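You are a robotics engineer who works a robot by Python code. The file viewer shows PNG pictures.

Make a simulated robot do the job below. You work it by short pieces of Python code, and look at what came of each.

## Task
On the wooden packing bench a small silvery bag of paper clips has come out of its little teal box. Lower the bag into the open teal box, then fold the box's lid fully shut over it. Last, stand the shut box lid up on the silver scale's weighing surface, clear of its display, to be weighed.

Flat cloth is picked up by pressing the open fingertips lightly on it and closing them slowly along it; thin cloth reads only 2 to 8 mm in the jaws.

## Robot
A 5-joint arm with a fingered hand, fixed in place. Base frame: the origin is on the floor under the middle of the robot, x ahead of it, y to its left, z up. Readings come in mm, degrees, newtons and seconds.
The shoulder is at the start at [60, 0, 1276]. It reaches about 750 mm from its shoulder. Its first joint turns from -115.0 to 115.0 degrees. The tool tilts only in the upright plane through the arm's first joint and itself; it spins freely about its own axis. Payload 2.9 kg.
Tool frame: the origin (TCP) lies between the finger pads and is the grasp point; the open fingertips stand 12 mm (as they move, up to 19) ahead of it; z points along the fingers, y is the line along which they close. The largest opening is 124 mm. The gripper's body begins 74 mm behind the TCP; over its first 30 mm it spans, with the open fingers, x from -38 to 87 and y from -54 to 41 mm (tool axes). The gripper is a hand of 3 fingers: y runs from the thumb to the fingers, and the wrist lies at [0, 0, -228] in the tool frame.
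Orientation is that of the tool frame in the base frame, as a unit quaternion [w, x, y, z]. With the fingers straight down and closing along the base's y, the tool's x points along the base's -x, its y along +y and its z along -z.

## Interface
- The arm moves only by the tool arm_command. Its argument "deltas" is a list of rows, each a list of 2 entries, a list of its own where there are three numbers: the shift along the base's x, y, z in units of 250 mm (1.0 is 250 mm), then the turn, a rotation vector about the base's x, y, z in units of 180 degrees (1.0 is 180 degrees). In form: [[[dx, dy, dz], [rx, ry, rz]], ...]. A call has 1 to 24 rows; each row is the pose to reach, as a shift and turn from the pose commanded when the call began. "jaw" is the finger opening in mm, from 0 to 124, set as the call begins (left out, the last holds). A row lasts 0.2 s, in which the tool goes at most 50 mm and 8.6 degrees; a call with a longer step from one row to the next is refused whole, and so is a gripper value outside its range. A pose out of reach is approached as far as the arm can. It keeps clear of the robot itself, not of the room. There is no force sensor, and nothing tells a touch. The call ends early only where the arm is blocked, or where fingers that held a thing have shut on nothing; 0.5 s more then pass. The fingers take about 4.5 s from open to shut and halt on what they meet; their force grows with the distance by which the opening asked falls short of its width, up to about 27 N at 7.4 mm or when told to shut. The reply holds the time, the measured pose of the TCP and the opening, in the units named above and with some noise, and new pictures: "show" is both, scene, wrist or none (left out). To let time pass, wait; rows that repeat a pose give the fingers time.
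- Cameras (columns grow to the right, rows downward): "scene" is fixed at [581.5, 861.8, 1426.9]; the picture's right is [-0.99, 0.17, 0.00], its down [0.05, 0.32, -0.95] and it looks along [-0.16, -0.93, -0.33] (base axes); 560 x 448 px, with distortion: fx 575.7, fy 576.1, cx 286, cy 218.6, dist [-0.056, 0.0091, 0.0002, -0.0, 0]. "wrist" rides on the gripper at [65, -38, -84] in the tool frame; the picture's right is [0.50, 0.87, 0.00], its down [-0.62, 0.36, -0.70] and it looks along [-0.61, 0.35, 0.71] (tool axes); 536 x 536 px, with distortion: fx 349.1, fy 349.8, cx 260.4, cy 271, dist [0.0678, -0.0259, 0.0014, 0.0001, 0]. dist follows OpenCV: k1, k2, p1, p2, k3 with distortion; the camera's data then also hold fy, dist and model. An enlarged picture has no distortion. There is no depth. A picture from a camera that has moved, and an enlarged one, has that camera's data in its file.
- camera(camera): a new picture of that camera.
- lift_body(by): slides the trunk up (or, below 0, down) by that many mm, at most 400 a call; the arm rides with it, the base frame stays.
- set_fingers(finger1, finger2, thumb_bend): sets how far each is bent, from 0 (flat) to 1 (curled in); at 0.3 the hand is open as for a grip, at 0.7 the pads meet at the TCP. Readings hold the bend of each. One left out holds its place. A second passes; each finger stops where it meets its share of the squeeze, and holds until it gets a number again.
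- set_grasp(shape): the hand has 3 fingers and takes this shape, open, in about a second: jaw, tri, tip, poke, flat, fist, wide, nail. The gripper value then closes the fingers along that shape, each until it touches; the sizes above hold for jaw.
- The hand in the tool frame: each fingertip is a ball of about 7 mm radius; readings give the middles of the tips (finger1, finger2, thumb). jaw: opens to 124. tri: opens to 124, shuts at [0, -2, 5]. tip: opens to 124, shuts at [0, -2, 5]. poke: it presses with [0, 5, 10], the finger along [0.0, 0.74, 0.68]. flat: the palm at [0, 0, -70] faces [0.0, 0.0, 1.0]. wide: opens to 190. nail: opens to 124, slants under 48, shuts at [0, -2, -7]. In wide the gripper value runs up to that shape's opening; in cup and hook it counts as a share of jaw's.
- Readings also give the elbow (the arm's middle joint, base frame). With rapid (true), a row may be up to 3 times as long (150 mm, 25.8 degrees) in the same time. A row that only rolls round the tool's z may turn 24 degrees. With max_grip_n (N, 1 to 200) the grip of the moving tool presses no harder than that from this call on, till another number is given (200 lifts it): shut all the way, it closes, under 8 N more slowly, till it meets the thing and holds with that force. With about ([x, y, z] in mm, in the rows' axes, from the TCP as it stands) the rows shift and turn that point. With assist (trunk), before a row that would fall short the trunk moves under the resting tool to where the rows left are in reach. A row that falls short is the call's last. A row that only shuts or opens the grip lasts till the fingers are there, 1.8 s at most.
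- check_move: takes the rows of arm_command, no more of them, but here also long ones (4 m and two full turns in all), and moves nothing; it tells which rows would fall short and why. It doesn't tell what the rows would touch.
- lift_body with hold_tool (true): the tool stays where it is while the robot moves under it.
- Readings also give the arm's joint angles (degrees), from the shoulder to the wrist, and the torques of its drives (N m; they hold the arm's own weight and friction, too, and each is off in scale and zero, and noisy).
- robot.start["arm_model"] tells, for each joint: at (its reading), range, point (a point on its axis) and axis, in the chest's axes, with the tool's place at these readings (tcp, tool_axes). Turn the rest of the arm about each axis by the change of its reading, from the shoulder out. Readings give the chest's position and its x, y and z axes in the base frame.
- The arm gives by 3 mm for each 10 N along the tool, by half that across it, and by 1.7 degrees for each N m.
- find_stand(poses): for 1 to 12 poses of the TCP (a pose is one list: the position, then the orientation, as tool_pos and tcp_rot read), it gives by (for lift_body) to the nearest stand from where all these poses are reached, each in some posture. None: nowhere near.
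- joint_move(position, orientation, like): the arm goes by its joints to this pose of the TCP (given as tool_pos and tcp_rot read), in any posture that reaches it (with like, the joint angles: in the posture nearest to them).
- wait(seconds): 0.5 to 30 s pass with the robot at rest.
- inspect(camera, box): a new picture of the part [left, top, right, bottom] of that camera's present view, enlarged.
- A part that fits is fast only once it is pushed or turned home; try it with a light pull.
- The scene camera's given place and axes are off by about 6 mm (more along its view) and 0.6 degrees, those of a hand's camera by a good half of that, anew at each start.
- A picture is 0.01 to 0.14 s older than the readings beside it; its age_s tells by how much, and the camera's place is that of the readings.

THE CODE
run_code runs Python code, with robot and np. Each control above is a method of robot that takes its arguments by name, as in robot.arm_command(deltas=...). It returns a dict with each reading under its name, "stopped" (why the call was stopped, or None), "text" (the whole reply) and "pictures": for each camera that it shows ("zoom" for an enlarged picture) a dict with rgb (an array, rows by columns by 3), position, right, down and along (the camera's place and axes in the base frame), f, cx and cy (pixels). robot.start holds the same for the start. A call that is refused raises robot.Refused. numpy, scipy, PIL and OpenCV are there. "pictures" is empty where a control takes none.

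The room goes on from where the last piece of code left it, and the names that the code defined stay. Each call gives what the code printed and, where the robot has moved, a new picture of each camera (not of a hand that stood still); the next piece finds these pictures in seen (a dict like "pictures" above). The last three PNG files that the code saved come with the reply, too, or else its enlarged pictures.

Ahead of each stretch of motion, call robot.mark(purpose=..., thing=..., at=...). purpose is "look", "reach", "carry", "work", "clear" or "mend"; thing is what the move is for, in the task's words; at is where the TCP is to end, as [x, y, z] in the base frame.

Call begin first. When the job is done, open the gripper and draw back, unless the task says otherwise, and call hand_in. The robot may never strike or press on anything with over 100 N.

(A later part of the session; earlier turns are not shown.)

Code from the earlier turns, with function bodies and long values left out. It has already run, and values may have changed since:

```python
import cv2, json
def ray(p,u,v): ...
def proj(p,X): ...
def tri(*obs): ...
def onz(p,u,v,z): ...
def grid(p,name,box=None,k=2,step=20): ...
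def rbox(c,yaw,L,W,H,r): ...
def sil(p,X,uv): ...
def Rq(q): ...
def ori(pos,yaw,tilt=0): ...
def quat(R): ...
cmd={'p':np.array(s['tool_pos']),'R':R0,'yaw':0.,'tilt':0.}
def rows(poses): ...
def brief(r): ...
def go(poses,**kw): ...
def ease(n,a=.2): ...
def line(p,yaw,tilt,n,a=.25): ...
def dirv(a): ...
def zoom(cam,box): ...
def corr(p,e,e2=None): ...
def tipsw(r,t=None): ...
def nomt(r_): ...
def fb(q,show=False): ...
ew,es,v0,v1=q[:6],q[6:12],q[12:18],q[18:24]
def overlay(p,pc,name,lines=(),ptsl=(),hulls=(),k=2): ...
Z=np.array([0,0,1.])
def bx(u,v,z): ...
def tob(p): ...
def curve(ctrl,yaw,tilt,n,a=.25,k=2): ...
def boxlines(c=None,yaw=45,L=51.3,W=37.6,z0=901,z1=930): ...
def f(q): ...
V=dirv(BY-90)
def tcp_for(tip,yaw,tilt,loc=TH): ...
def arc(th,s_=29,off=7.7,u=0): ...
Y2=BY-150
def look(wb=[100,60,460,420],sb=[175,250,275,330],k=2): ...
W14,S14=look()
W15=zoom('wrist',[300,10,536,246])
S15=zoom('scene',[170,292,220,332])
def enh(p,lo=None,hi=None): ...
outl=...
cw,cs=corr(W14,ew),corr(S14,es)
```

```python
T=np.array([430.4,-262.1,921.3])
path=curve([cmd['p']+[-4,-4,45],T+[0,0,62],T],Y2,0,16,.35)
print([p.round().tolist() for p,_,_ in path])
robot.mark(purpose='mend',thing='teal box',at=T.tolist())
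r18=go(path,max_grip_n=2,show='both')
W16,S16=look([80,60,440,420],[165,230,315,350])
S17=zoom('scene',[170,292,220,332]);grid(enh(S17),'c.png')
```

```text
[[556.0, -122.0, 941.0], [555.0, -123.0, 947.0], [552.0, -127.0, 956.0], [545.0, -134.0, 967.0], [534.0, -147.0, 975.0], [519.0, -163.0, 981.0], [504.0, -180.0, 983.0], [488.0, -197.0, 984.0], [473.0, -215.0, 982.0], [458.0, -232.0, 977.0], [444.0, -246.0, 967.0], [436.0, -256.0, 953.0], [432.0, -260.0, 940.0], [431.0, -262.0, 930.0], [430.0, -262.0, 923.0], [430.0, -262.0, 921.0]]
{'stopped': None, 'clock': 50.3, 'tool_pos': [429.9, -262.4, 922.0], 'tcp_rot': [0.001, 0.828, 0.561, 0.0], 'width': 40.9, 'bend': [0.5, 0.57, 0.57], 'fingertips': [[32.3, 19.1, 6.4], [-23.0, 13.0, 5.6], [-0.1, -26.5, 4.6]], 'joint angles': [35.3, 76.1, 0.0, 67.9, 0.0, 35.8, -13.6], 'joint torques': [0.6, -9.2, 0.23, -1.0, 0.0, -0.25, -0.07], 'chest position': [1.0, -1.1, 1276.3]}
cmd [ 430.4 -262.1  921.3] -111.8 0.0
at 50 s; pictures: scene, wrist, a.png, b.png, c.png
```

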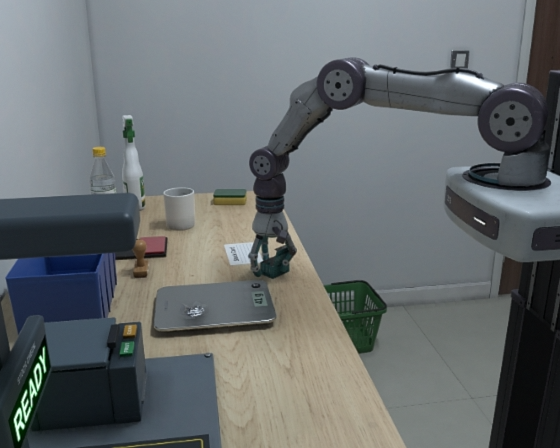

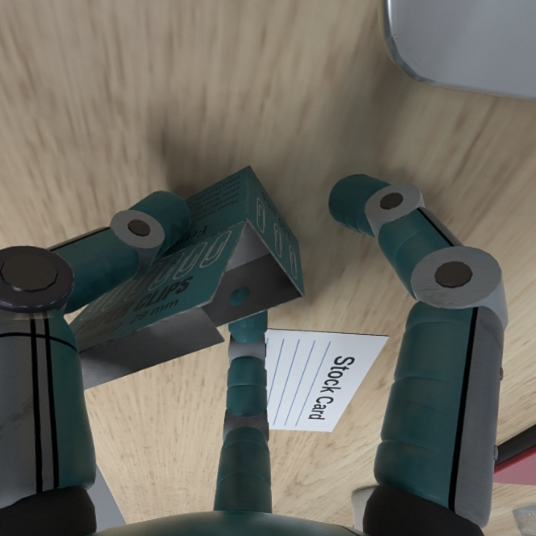

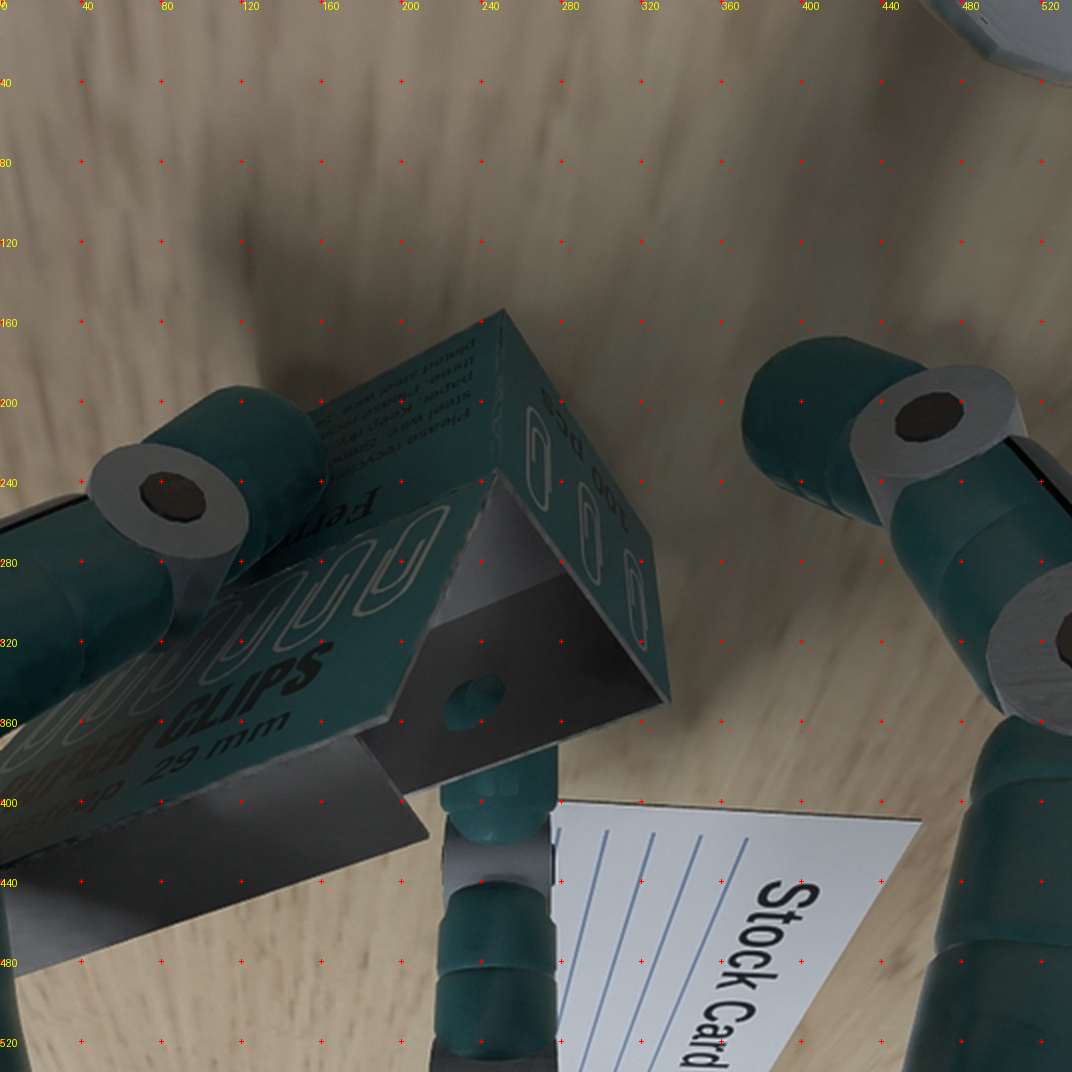

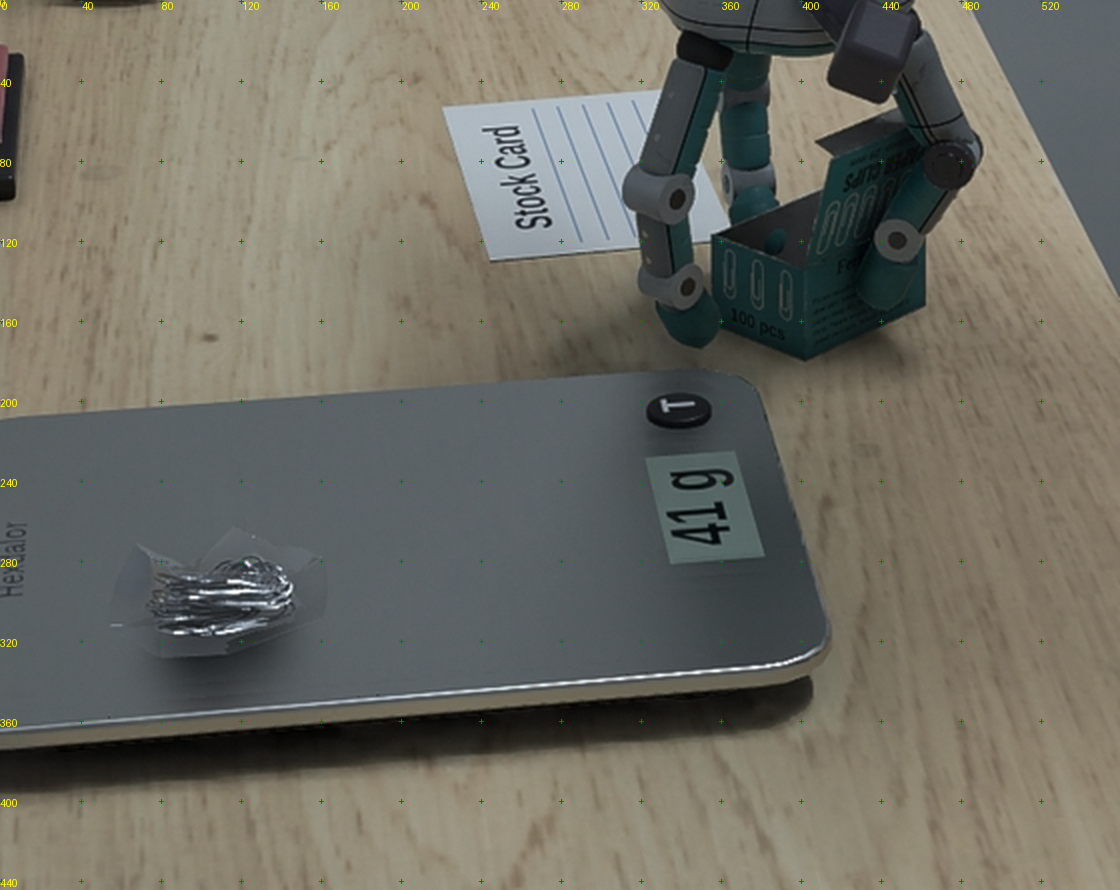

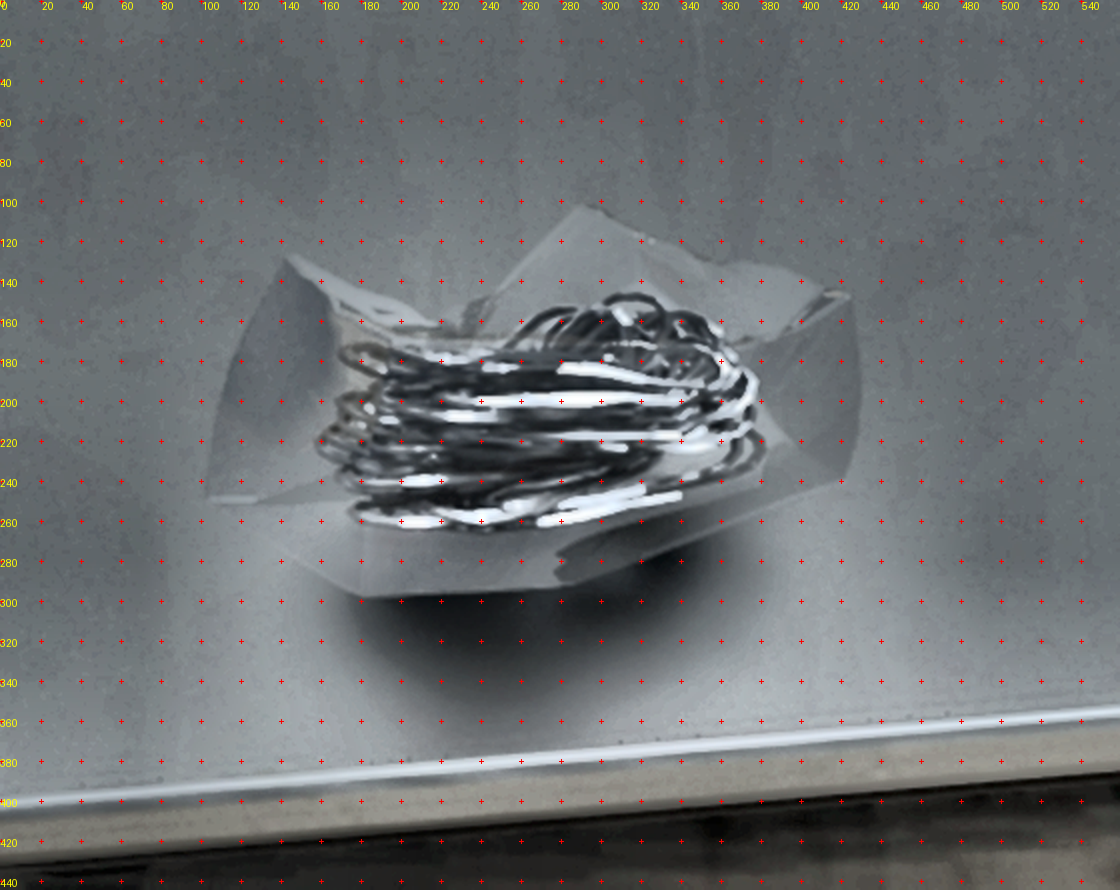

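```python
robot.mark(purpose='clear',thing='teal box',at=(cmd['p']-14*V+80*Z).tolist())
r19=go([(cmd['p'],Y2,0)],jaw=84,max_grip_n=8,show='both')
W16,S16=look([20,100,380,460],[240,232,310,288])
S17=zoom('scene',[170,292,220,332]);grid(enh(S17),'c.png')
```

```text
{'stopped': None, 'clock': 51.5, 'tool_pos': [430.6, -262.1, 922.0], 'tcp_rot': [0.0, 0.828, 0.561, -0.001], 'width': 83.1, 'bend': [0.43, 0.43, 0.44], 'fingertips': [[42.0, 24.4, 4.5], [-42.8, 24.1, 4.4], [0.3, -48.9, 5.1]], 'joint angles': [35.3, 76.3, 0.0, 67.9, 0.0, 35.7, -13.6], 'joint torques': [0.24, -11.1, 0.18, -1.6, 0.01, -0.13, -0.01], 'chest position': [1.3, -1.3, 1276.2]}
cmd [ 430.4 -262.1  921.3] -111.8 0
at 52 s; pictures: scene, wrist, a.png, b.png, c.png
```

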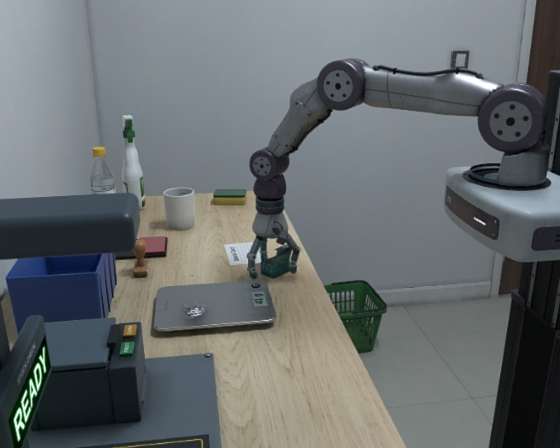

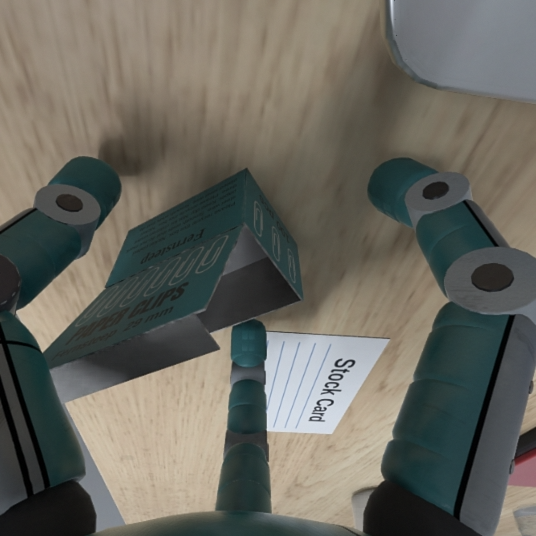

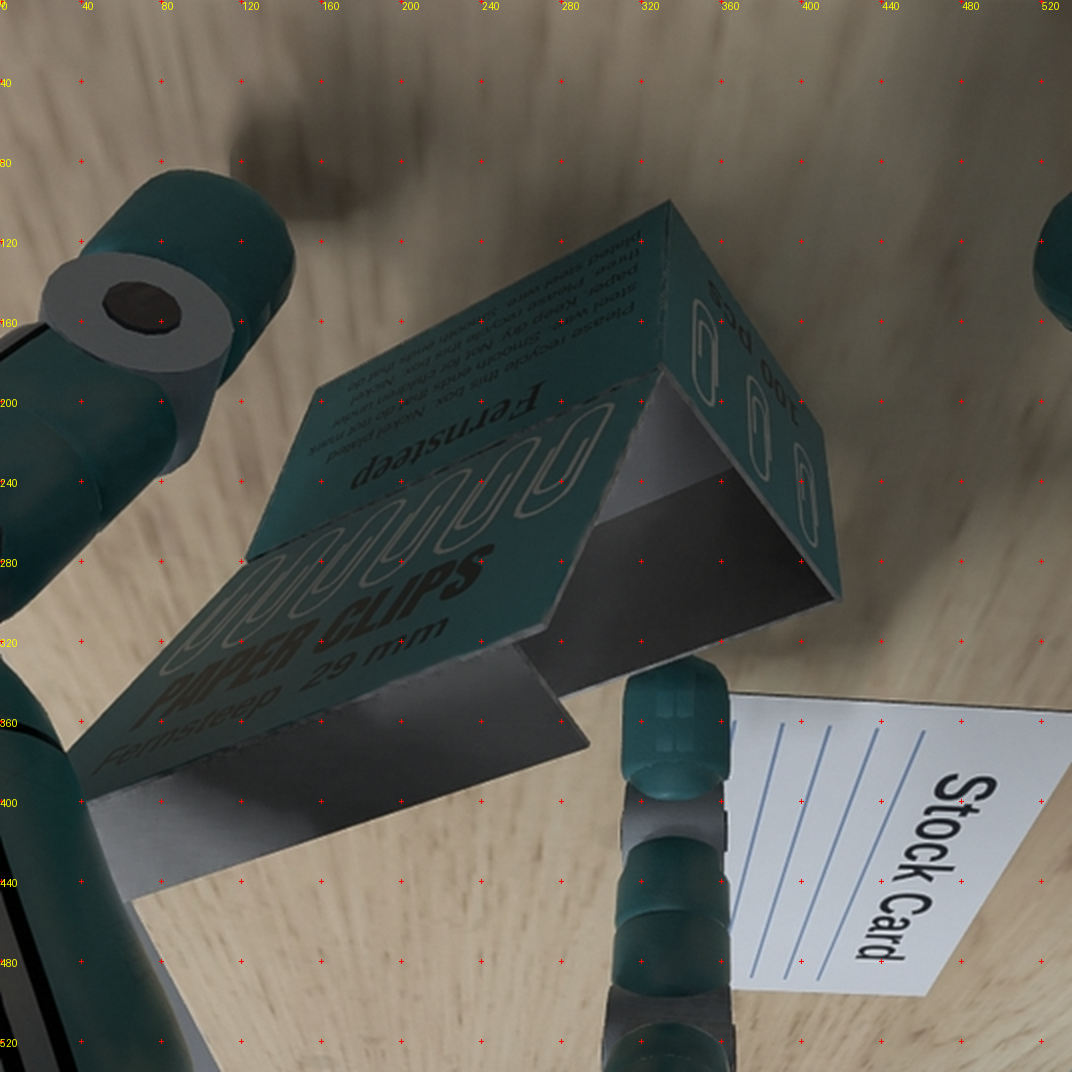

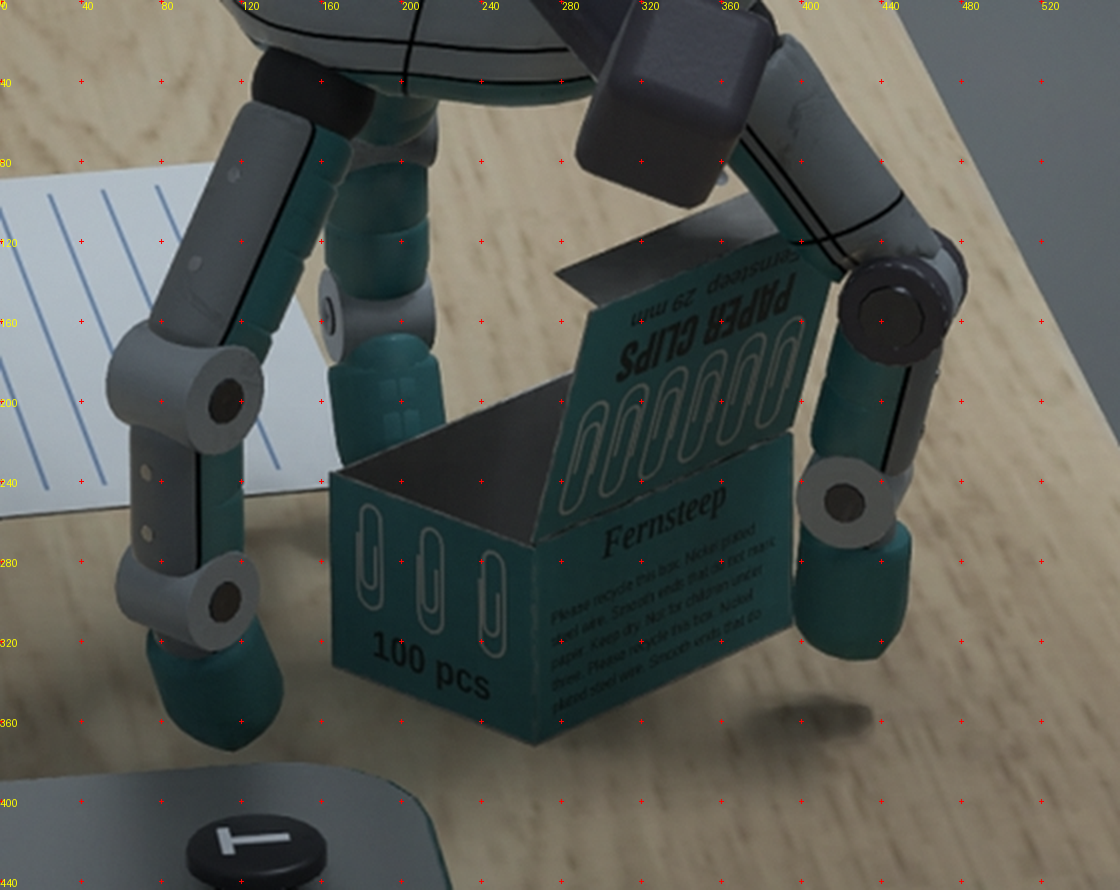

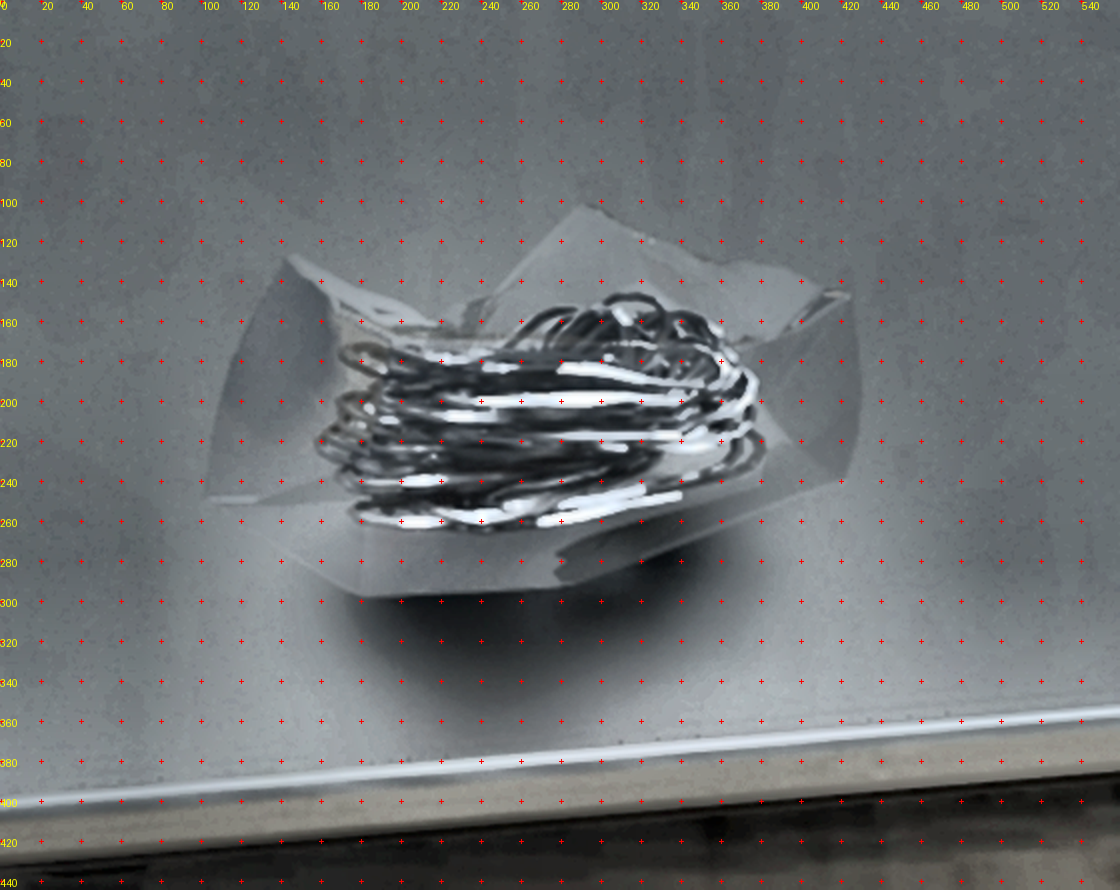

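```python
cw,cs=corr(W16,ew),corr(S16,es);Q={}
for n_,a,b in [('B',(330,182),(266,272)),('A',(420.5,299),(165,235)),('C',(122.5,278),(396,215)),('Bb',(334.5,100),(267,372)),('Ab',(411,216),(166,332)),('Cb',(158,194),(396,313)),('LB',(272,313),(294,154.5)),('FB',(294.5,372),(277,135))]:
    x,e=tri((cw,*a),(cs,*b));Q[n_]=x;print(n_,x,e)
BC=(Q['A']+Q['C']+Q['Ab']+Q['Cb'])/4*[1,1,0];d=Q['B']-Q['C']+Q['Bb']-Q['Cb'];BY=np.degrees(np.arctan2(d[1],d[0]));print(BC,BY)
U=dirv(BY);V=dirv(BY-90);M=np.stack([U,V,Z],1)
print({k:tob(v) for k,v in Q.items()},[tob(t) for t in tipsw(r19)])
H=np.array([586,-70,1085.]);Y3=-165
p0=cmd['p']
path=curve([p0+22*Z-3*V,p0+60*Z-14*V,p0+125*Z-5*V+15*U,H],Y3,5,18,.3)
path=[(p,Y2+(Y3-Y2)*np.clip((i-5)/11,0,1),5*np.clip((i-5)/7,0,1)) for i,(p,y,t) in enumerate(path)]
for p,y,t in path: print([tob(p+ori(p,y,t).apply(l)).round().tolist() for l in r19['fingertips']],round(y),round(t,1))
print(robot.check_move(deltas=rows(path))['text'])
```

```text
B [ 427.1 -240.4  930.4] [0.3, 0.3]
A [ 450.3 -268.9  930.4] [0.1, 0.1]
C [ 386.8 -272.3  929.9] [0.5, 0.5]
Bb [ 427.1 -240.8  901. ] [0.3, 0.3]
Ab [ 450.6 -270.2  901.2] [0.3, 0.3]
Cb [ 386.5 -273.5  900.2] [0.3, 0.3]
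LB [ 420.7 -231.4  967.5] [0.3, 0.3]
FB [ 424.1 -238.2  970.4] [0.2, 0.2]
[ 418.55  -271.225    0.   ] 38.60794906217553
{'B': array([ 25.9, -18.8, 930.4]), 'A': array([ 26.3,  18. , 930.4]), 'C': array([-25.5, -19. , 929.9]), 'Bb': array([ 25.7, -18.4, 901. ]), 'Ab': array([ 25.7,  19.2, 901.2]), 'Cb': array([-26.5, -18.2, 900.2]), 'LB': array([ 26.5, -29.8, 967.5]), 'FB': array([ 24.9, -22.3, 970.4])} [array([ 63.7,   0.8, 917.4]), array([-10.2,  42.5, 917.6]), array([ -8.8, -42.3, 917. ])]
[[64.0, 0.0, 919.0], [-10.0, 42.0, 919.0], [-9.0, -43.0, 919.0]] -112 0.0
[[64.0, -1.0, 927.0], [-10.0, 41.0, 927.0], [-9.0, -44.0, 926.0]] -112 0.0
[[64.0, -3.0, 939.0], [-10.0, 38.0, 940.0], [-9.0, -46.0, 939.0]] -112 0.0
[[64.0, -8.0, 957.0], [-10.0, 34.0, 957.0], [-9.0, -51.0, 956.0]] -112 0.0
[[65.0, -11.0, 979.0], [-9.0, 31.0, 979.0], [-7.0, -54.0, 979.0]] -112 0.0
[[70.0, -9.0, 1006.0], [-4.0, 32.0, 1006.0], [-2.0, -52.0, 1005.0]] -112 0.0
[[88.0, -6.0, 1026.0], [10.0, 30.0, 1026.0], [19.0, -55.0, 1024.0]] -117 0.7
[[112.0, -5.0, 1037.0], [32.0, 23.0, 1037.0], [48.0, -60.0, 1035.0]] -121 1.4
[[137.0, -6.0, 1046.0], [55.0, 16.0, 1046.0], [78.0, -66.0, 1042.0]] -126 2.1
[[162.0, -7.0, 1054.0], [78.0, 8.0, 1053.0], [108.0, -72.0, 1049.0]] -131 2.9
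[[187.0, -9.0, 1061.0], [102.0, -1.0, 1059.0], [138.0, -78.0, 1055.0]] -136 3.6
[[211.0, -10.0, 1067.0], [126.0, -10.0, 1064.0], [169.0, -83.0, 1060.0]] -141 4.3
[[235.0, -12.0, 1073.0], [151.0, -19.0, 1068.0], [199.0, -88.0, 1066.0]] -146 5.0
[[255.0, -14.0, 1078.0], [171.0, -27.0, 1072.0], [225.0, -92.0, 1070.0]] -150 5.0
[[269.0, -14.0, 1081.0], [187.0, -35.0, 1075.0], [247.0, -95.0, 1074.0]] -155 5.0
[[279.0, -14.0, 1083.0], [199.0, -41.0, 1077.0], [263.0, -96.0, 1076.0]] -160 5.0
[[283.0, -13.0, 1084.0], [205.0, -47.0, 1078.0], [274.0, -96.0, 1078.0]] -165 5.0
[[285.0, -13.0, 1085.0], [208.0, -48.0, 1078.0], [277.0, -97.0, 1078.0]] -165 5.0
every row is in reach
fingertips at the last pose, as now bent (base frame): [[633.0, -82.0, 1084.0], [553.0, -104.0, 1077.0], [574.0, -22.0, 1078.0]]
at 52 s; pictures: scene, wrist
```

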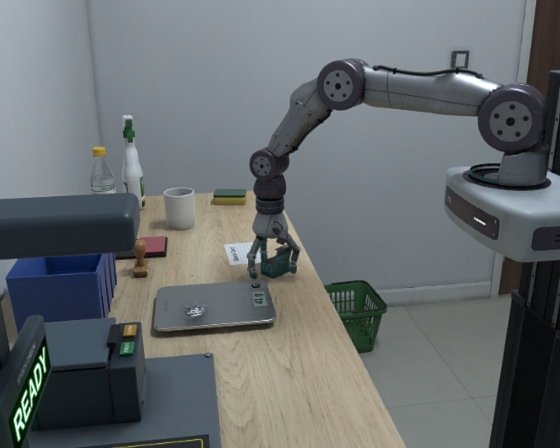

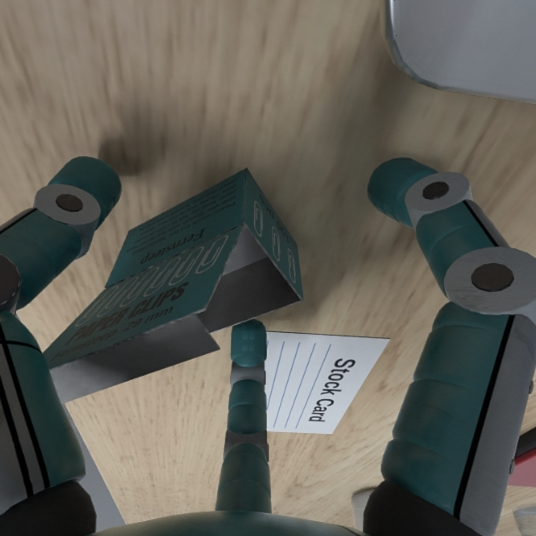

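```python
robot.mark(purpose='mend',thing='bag of paper clips',at=[592,-66,935])
r20=go(path,show='both')
b0=np.array([596,-78,928.])
def zaround(X,half,r):
    u,v=proj(corr(r,ew),X)[0];u=np.clip(u,half,536-half);v=np.clip(v,half,536-half)
    return zoom('wrist',[int(u-half),int(v-half),int(u+half),int(v+half)])
W20=zaround(b0,65,r20['pictures']['wrist'])
r21=robot.lift_body(by=-100);brief(r21);cmd['p']=cmd['p']-100*Z
w=robot.camera(camera='wrist')['pictures']['wrist']
W21=zaround(b0,100,w);S21=zoom('scene',[170,292,220,332])
grid(enh(W20),'a.png');grid(enh(W21),'b.png');grid(enh(S21),'c.png')
```

```text
{'stopped': None, 'clock': 55.6, 'tool_pos': [585.5, -69.2, 1084.9], 'tcp_rot': [0.012, 0.99, 0.131, 0.042], 'width': 83.4, 'bend': [0.43, 0.43, 0.44], 'fingertips': [[42.0, 24.4, 4.5], [-42.8, 24.1, 4.4], [0.3, -48.9, 5.1]], 'joint angles': [7.5, 68.1, 0.0, 40.9, 0.0, 66.0, 67.5], 'joint torques': [-0.04, -11.38, 0.18, -2.72, -0.02, -0.2, 0.02], 'chest position': [1.6, 1.7, 1275.1]}
cmd [ 586.  -70. 1085.] -165.0 5.0
{'stopped': None, 'clock': 57.3, 'tool_pos': [587.9, -67.7, 985.6], 'tcp_rot': [0.011, 0.99, 0.13, 0.043], 'width': 83.4, 'bend': [0.43, 0.43, 0.44], 'fingertips': [[42.0, 24.4, 4.5], [-42.8, 24.1, 4.4], [0.3, -48.9, 5.1]], 'joint angles': [7.5, 68.0, 0.0, 40.6, 0.0, 66.2, 67.4], 'joint torques': [0.26, -11.36, 0.11, -2.7, 0.0, -0.26, -0.01], 'chest position': [2.6, 1.0, 1176.1]}
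at 57 s; pictures: scene, wrist, a.png, b.png, c.png
```

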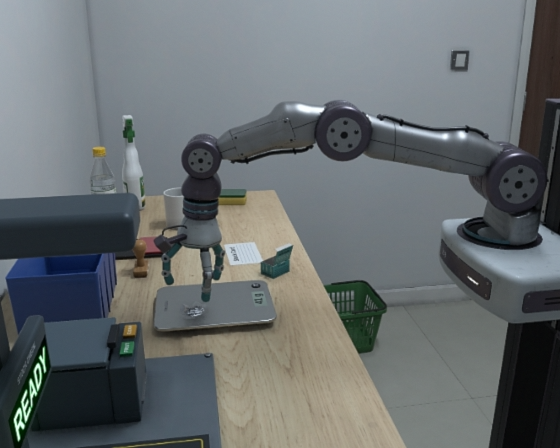

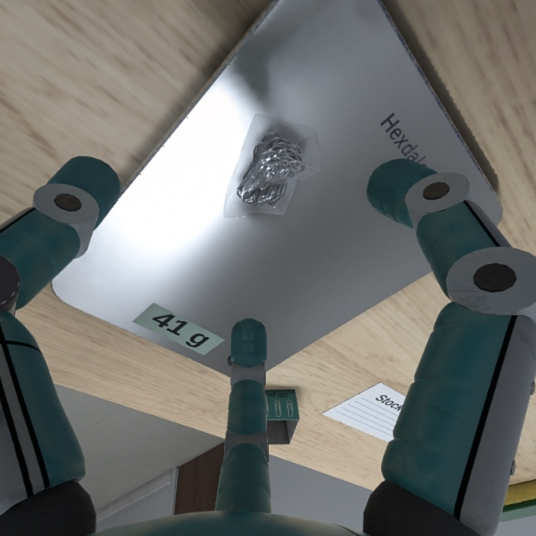

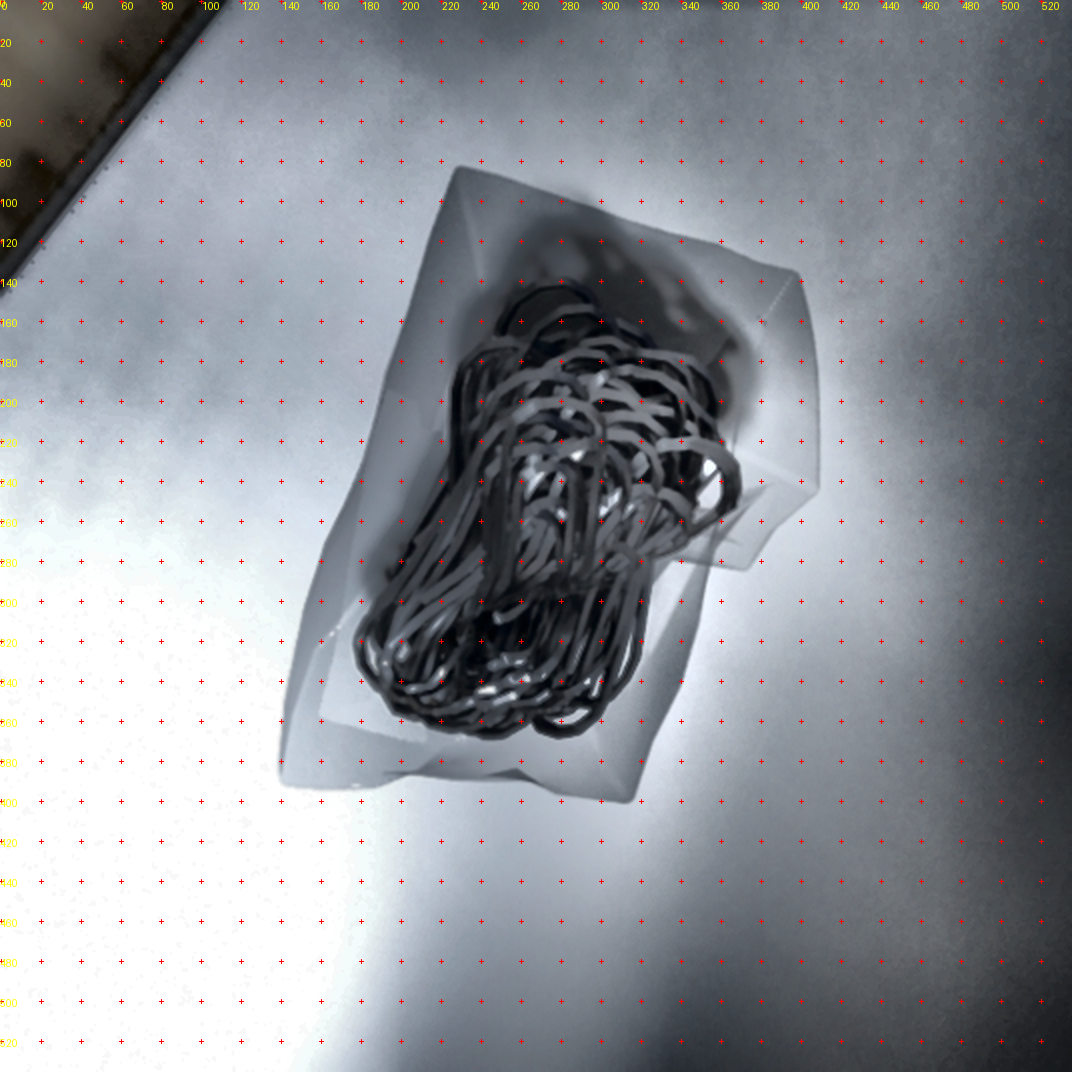

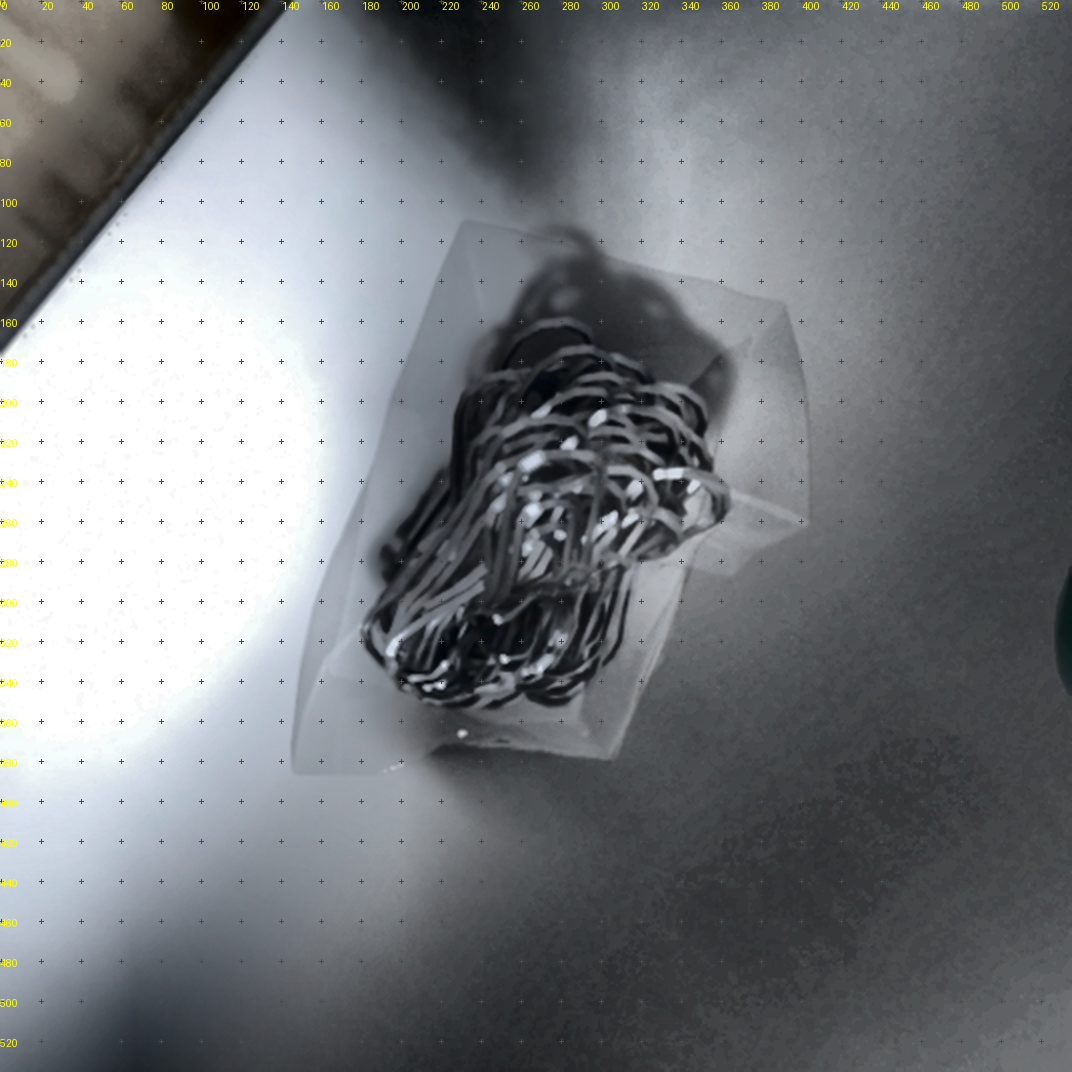

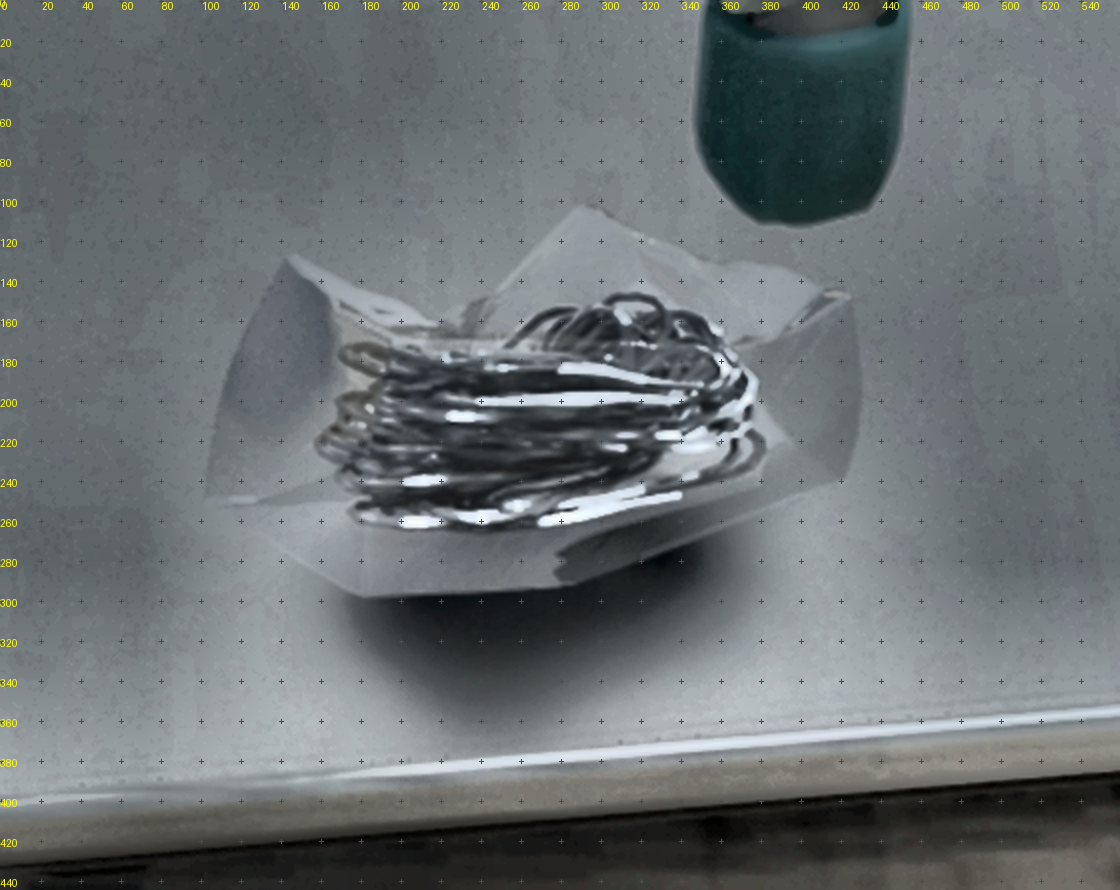

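```python
c0,c1_,cs=corr(W20,ew),corr(W21,ew),corr(S21,es);G={}
for n_,a,b,c in [('c1',(229,83),(231,110),(179,297)),('c2',(398,136),(391,151),(101,249)),('c3',(409,244),(404,261),(144,127)),('c4',(140,391),(146,385),(424,145)),('c5',(314,400),(305,378),(290,102)),('c6',(160,357),(163,336),(421,238)),('c8',(373,284),(365,287),(210,161))]:
    x,e=tri((c0,*a),(c1_,*b),(cs,*c));G[n_]=x;print(n_,x,e,tri((c0,*a),(c1_,*b))[0])
A_=np.array(list(G.values()))
for a in range(15,50,3):
    u=A_@dirv(a);v=A_@dirv(a-90);c=(u.max()+u.min())/2*dirv(a)+(v.max()+v.min())/2*dirv(a-90)
    print(a,np.ptp(u).round(1),np.ptp(v).round(1),c.round(1))
```

```text
c1 [609.3 -56.3 924. ] [0.2, 0.6, 0.5] [609.9 -55.2 929.4]
c2 [622.1 -80.8 920.4] [0.2, 0.5, 0.4] [622.2 -79.6 924.1]
c3 [614.4 -88.4 938.1] [0.3, 0.5, 0.2] [614.7 -87.2 940.9]
c4 [569.6 -73.5 938.6] [0.3, 0.4, 0.1] [570.7 -72.6 941.4]
c5 [589.2 -93.7 938.1] [1.4, 0.9, 1.7] [586.7 -96.6 932.2]
c6 [570.8 -76.6 920. ] [0.4, 0.5, 0.1] [572.2 -75.4 924. ]
c8 [605.  -91.8 929. ] [0.9, 0.5, 0.6] [606.3 -89.4 934.7]
15 48.8 33.2 [595.8 -77.1   0. ]
18 47.7 32.4 [596.  -77.7   0. ]
21 46.4 31.8 [596.3 -78.3   0. ]
24 45.2 31.8 [596.5 -78.9   0. ]
27 43.8 33.6 [596.4 -78.7   0. ]
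30 43.5 35.3 [596.8 -78.2   0. ]
33 43.3 36.9 [597.3 -77.5   0. ]
36 43.1 38.4 [597.6 -76.9   0. ]
39 42.7 39.8 [597.9 -76.2   0. ]
42 42.2 41.0 [598.1 -75.4   0. ]
45 41.6 42.3 [598.3 -74.7   0. ]
48 41.2 43.9 [598.4 -74.3   0. ]
at 57 s; pictures: none, as the robot has not moved
```

```python
Y3=-156.;tl=4.
gp=tcp_for(np.array([596.5,-78.9,931.]),Y3,tl,np.array([0,12.7,5.]))[0]
path=line(gp-[1.5,2,.5],Y3,tl,7,.35)
t=robot.check_move(deltas=rows(path))['text'];print(gp,t)
if t.startswith('every'):
    r22=go(path,jaw=72,show='both')
    Mb=np.stack([dirv(24),dirv(-66),Z],1);print(((tipsw(r22)-[596.5,-78.9,0])@Mb).round(1))
    W22,S22=look([160,130,420,390],[160,275,240,339]);grid(enh(W22),'a.png')
```

```text
[591.00433415 -67.25616142 935.52865101] every row is in reach
fingertips at the last pose, as now bent (base frame): [[638.0, -74.0, 933.0], [561.0, -108.0, 928.0], [570.0, -24.0, 928.0]]
{'stopped': None, 'clock': 59.4, 'tool_pos': [589.7, -67.8, 935.5], 'tcp_rot': [0.012, 0.977, 0.208, 0.034], 'width': 72.5, 'bend': [0.47, 0.47, 0.47], 'fingertips': [[36.7, 21.8, 4.8], [-36.8, 20.3, 4.6], [-0.5, -43.0, 5.3]], 'joint angles': [7.5, 76.7, 0.0, 33.6, 0.0, 65.6, 58.5], 'joint torques': [0.28, -12.04, 0.15, -2.45, 0.01, -0.22, 0.0], 'chest position': [2.7, 1.0, 1176.1]}
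cmd [589.5 -69.3 935. ] -156.0 4.0
[[ 35.2   9.  933.8]
 [-38.2   7.6 929.4]
 [ -1.8 -55.7 928.6]]
at 59 s; pictures: scene, wrist, b.png, a.png
```

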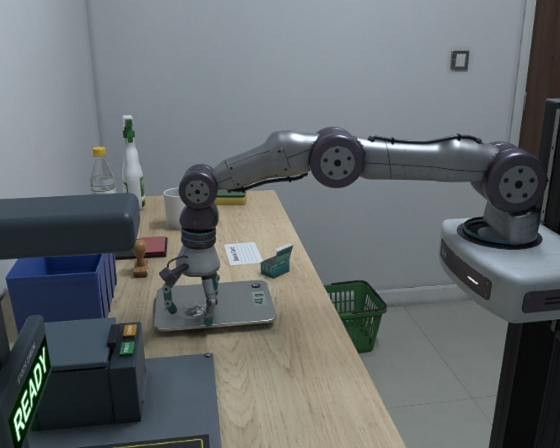

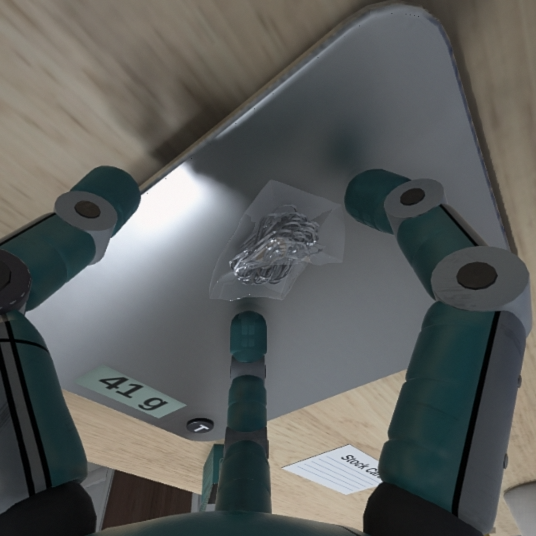

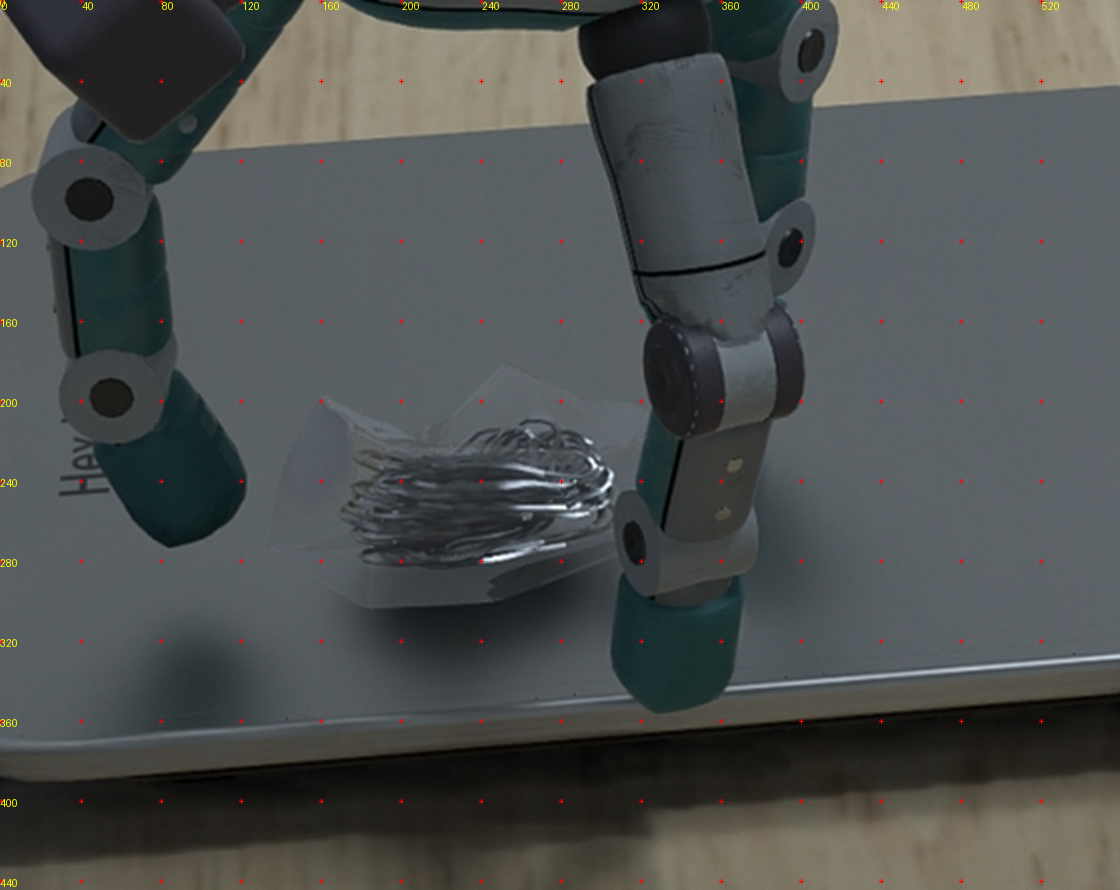

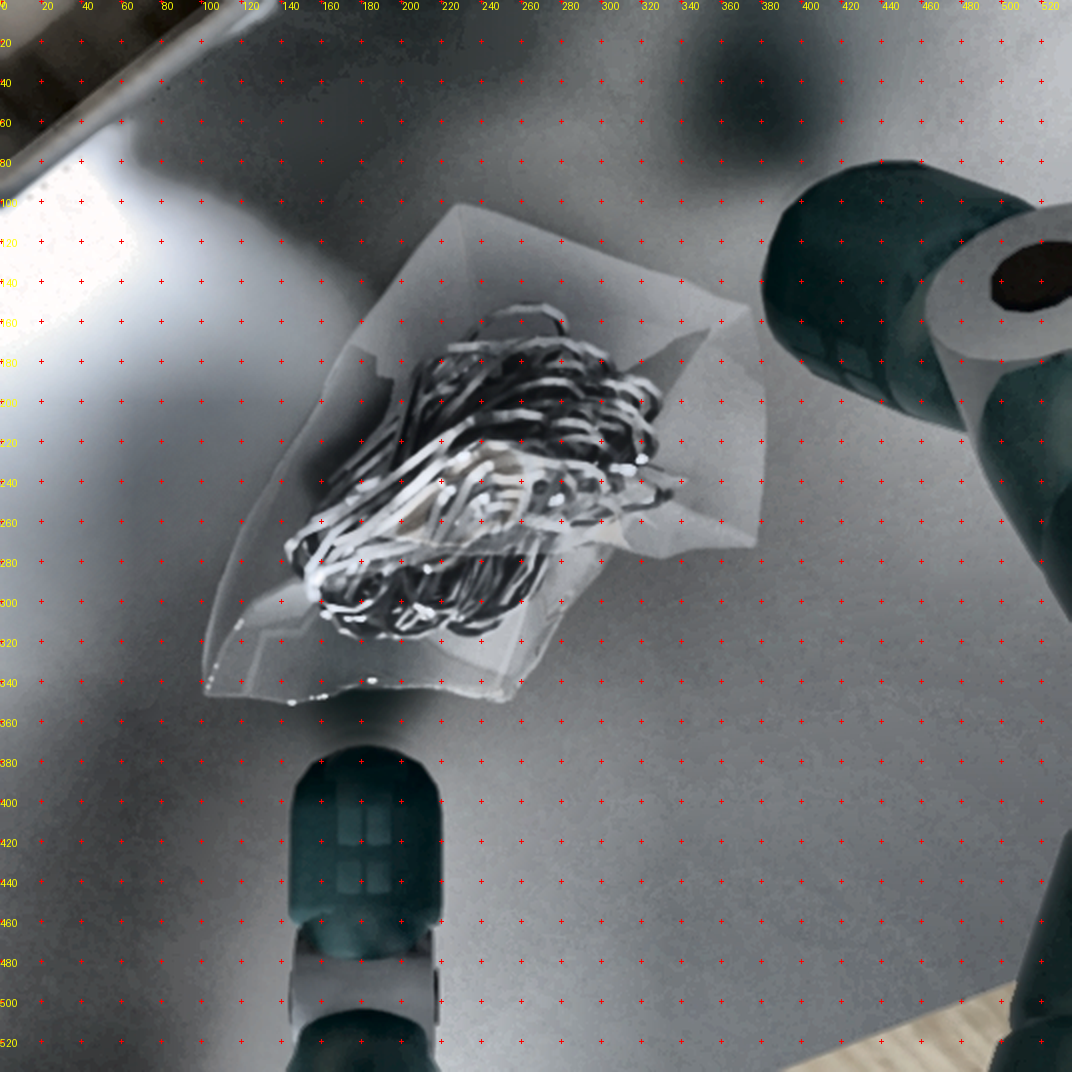

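```python
r23=go([(cmd['p']+[0,0,-1.2],Y3,4.),(cmd['p']+[0,0,-2.0],Y3,4.)])
print(((tipsw(r23)-[596.5,-78.9,0])@Mb).round(1))
r23=robot.set_fingers(finger1=0.61,finger2=0.62);brief(r23)
```

```text
{'stopped': None, 'clock': 60.0, 'tool_pos': [590.0, -69.3, 934.4], 'tcp_rot': [0.012, 0.977, 0.208, 0.034], 'width': 72.5, 'bend': [0.47, 0.47, 0.47], 'fingertips': [[36.7, 21.8, 4.8], [-36.8, 20.3, 4.6], [-0.5, -43.0, 5.3]], 'joint angles': [7.5, 77.0, 0.0, 33.4, 0.0, 65.5, 58.5], 'joint torques': [0.44, -11.42, 0.2, -2.17, 0.01, -0.31, -0.05], 'chest position': [2.8, 1.0, 1176.1]}
cmd [589.5 -69.3 933. ] -156.0 4.0
[[ 34.9  10.5 932.7]
 [-38.5   9.1 928.3]
 [ -2.2 -54.2 927.5]]
{'stopped': None, 'clock': 61.3, 'tool_pos': [590.0, -69.3, 934.3], 'tcp_rot': [0.012, 0.977, 0.208, 0.034], 'width': 45.8, 'bend': [0.57, 0.55, 0.47], 'fingertips': [[22.6, 12.2, 6.4], [-25.4, 14.5, 6.5], [-0.5, -43.0, 5.3]], 'joint angles': [7.5, 77.0, 0.0, 33.4, 0.0, 65.5, 58.5], 'joint torques': [0.3, -12.0, 0.21, -2.23, 0.02, -0.17, -0.02], 'chest position': [2.8, 1.0, 1176.1]}
at 61 s; pictures: scene, wrist
```

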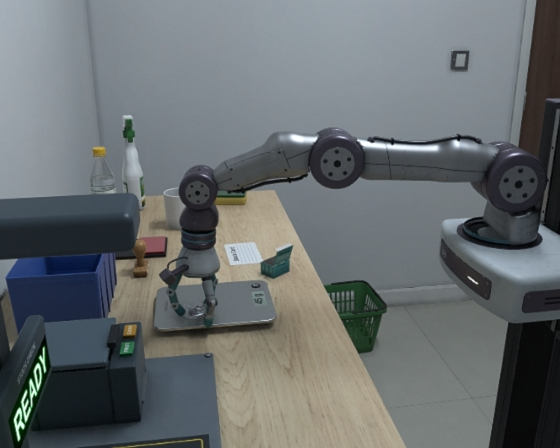

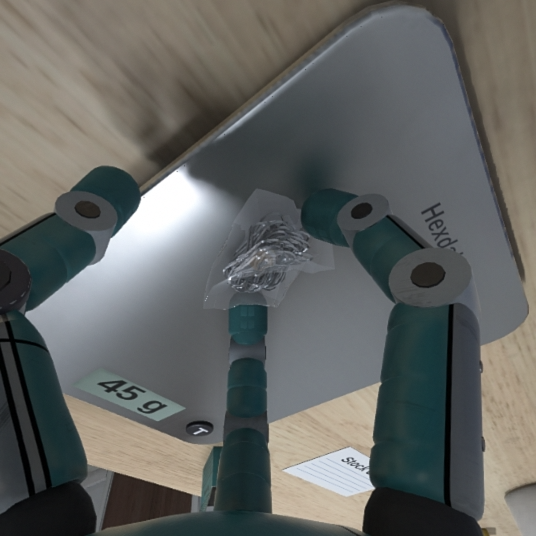

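```python
W22,S22=look([160,130,420,390],[160,275,240,339]);grid(enh(W22),'a.png');grid(enh(S22),'b.png')
```

```text
at 62 s; pictures: a.png, b.png
```

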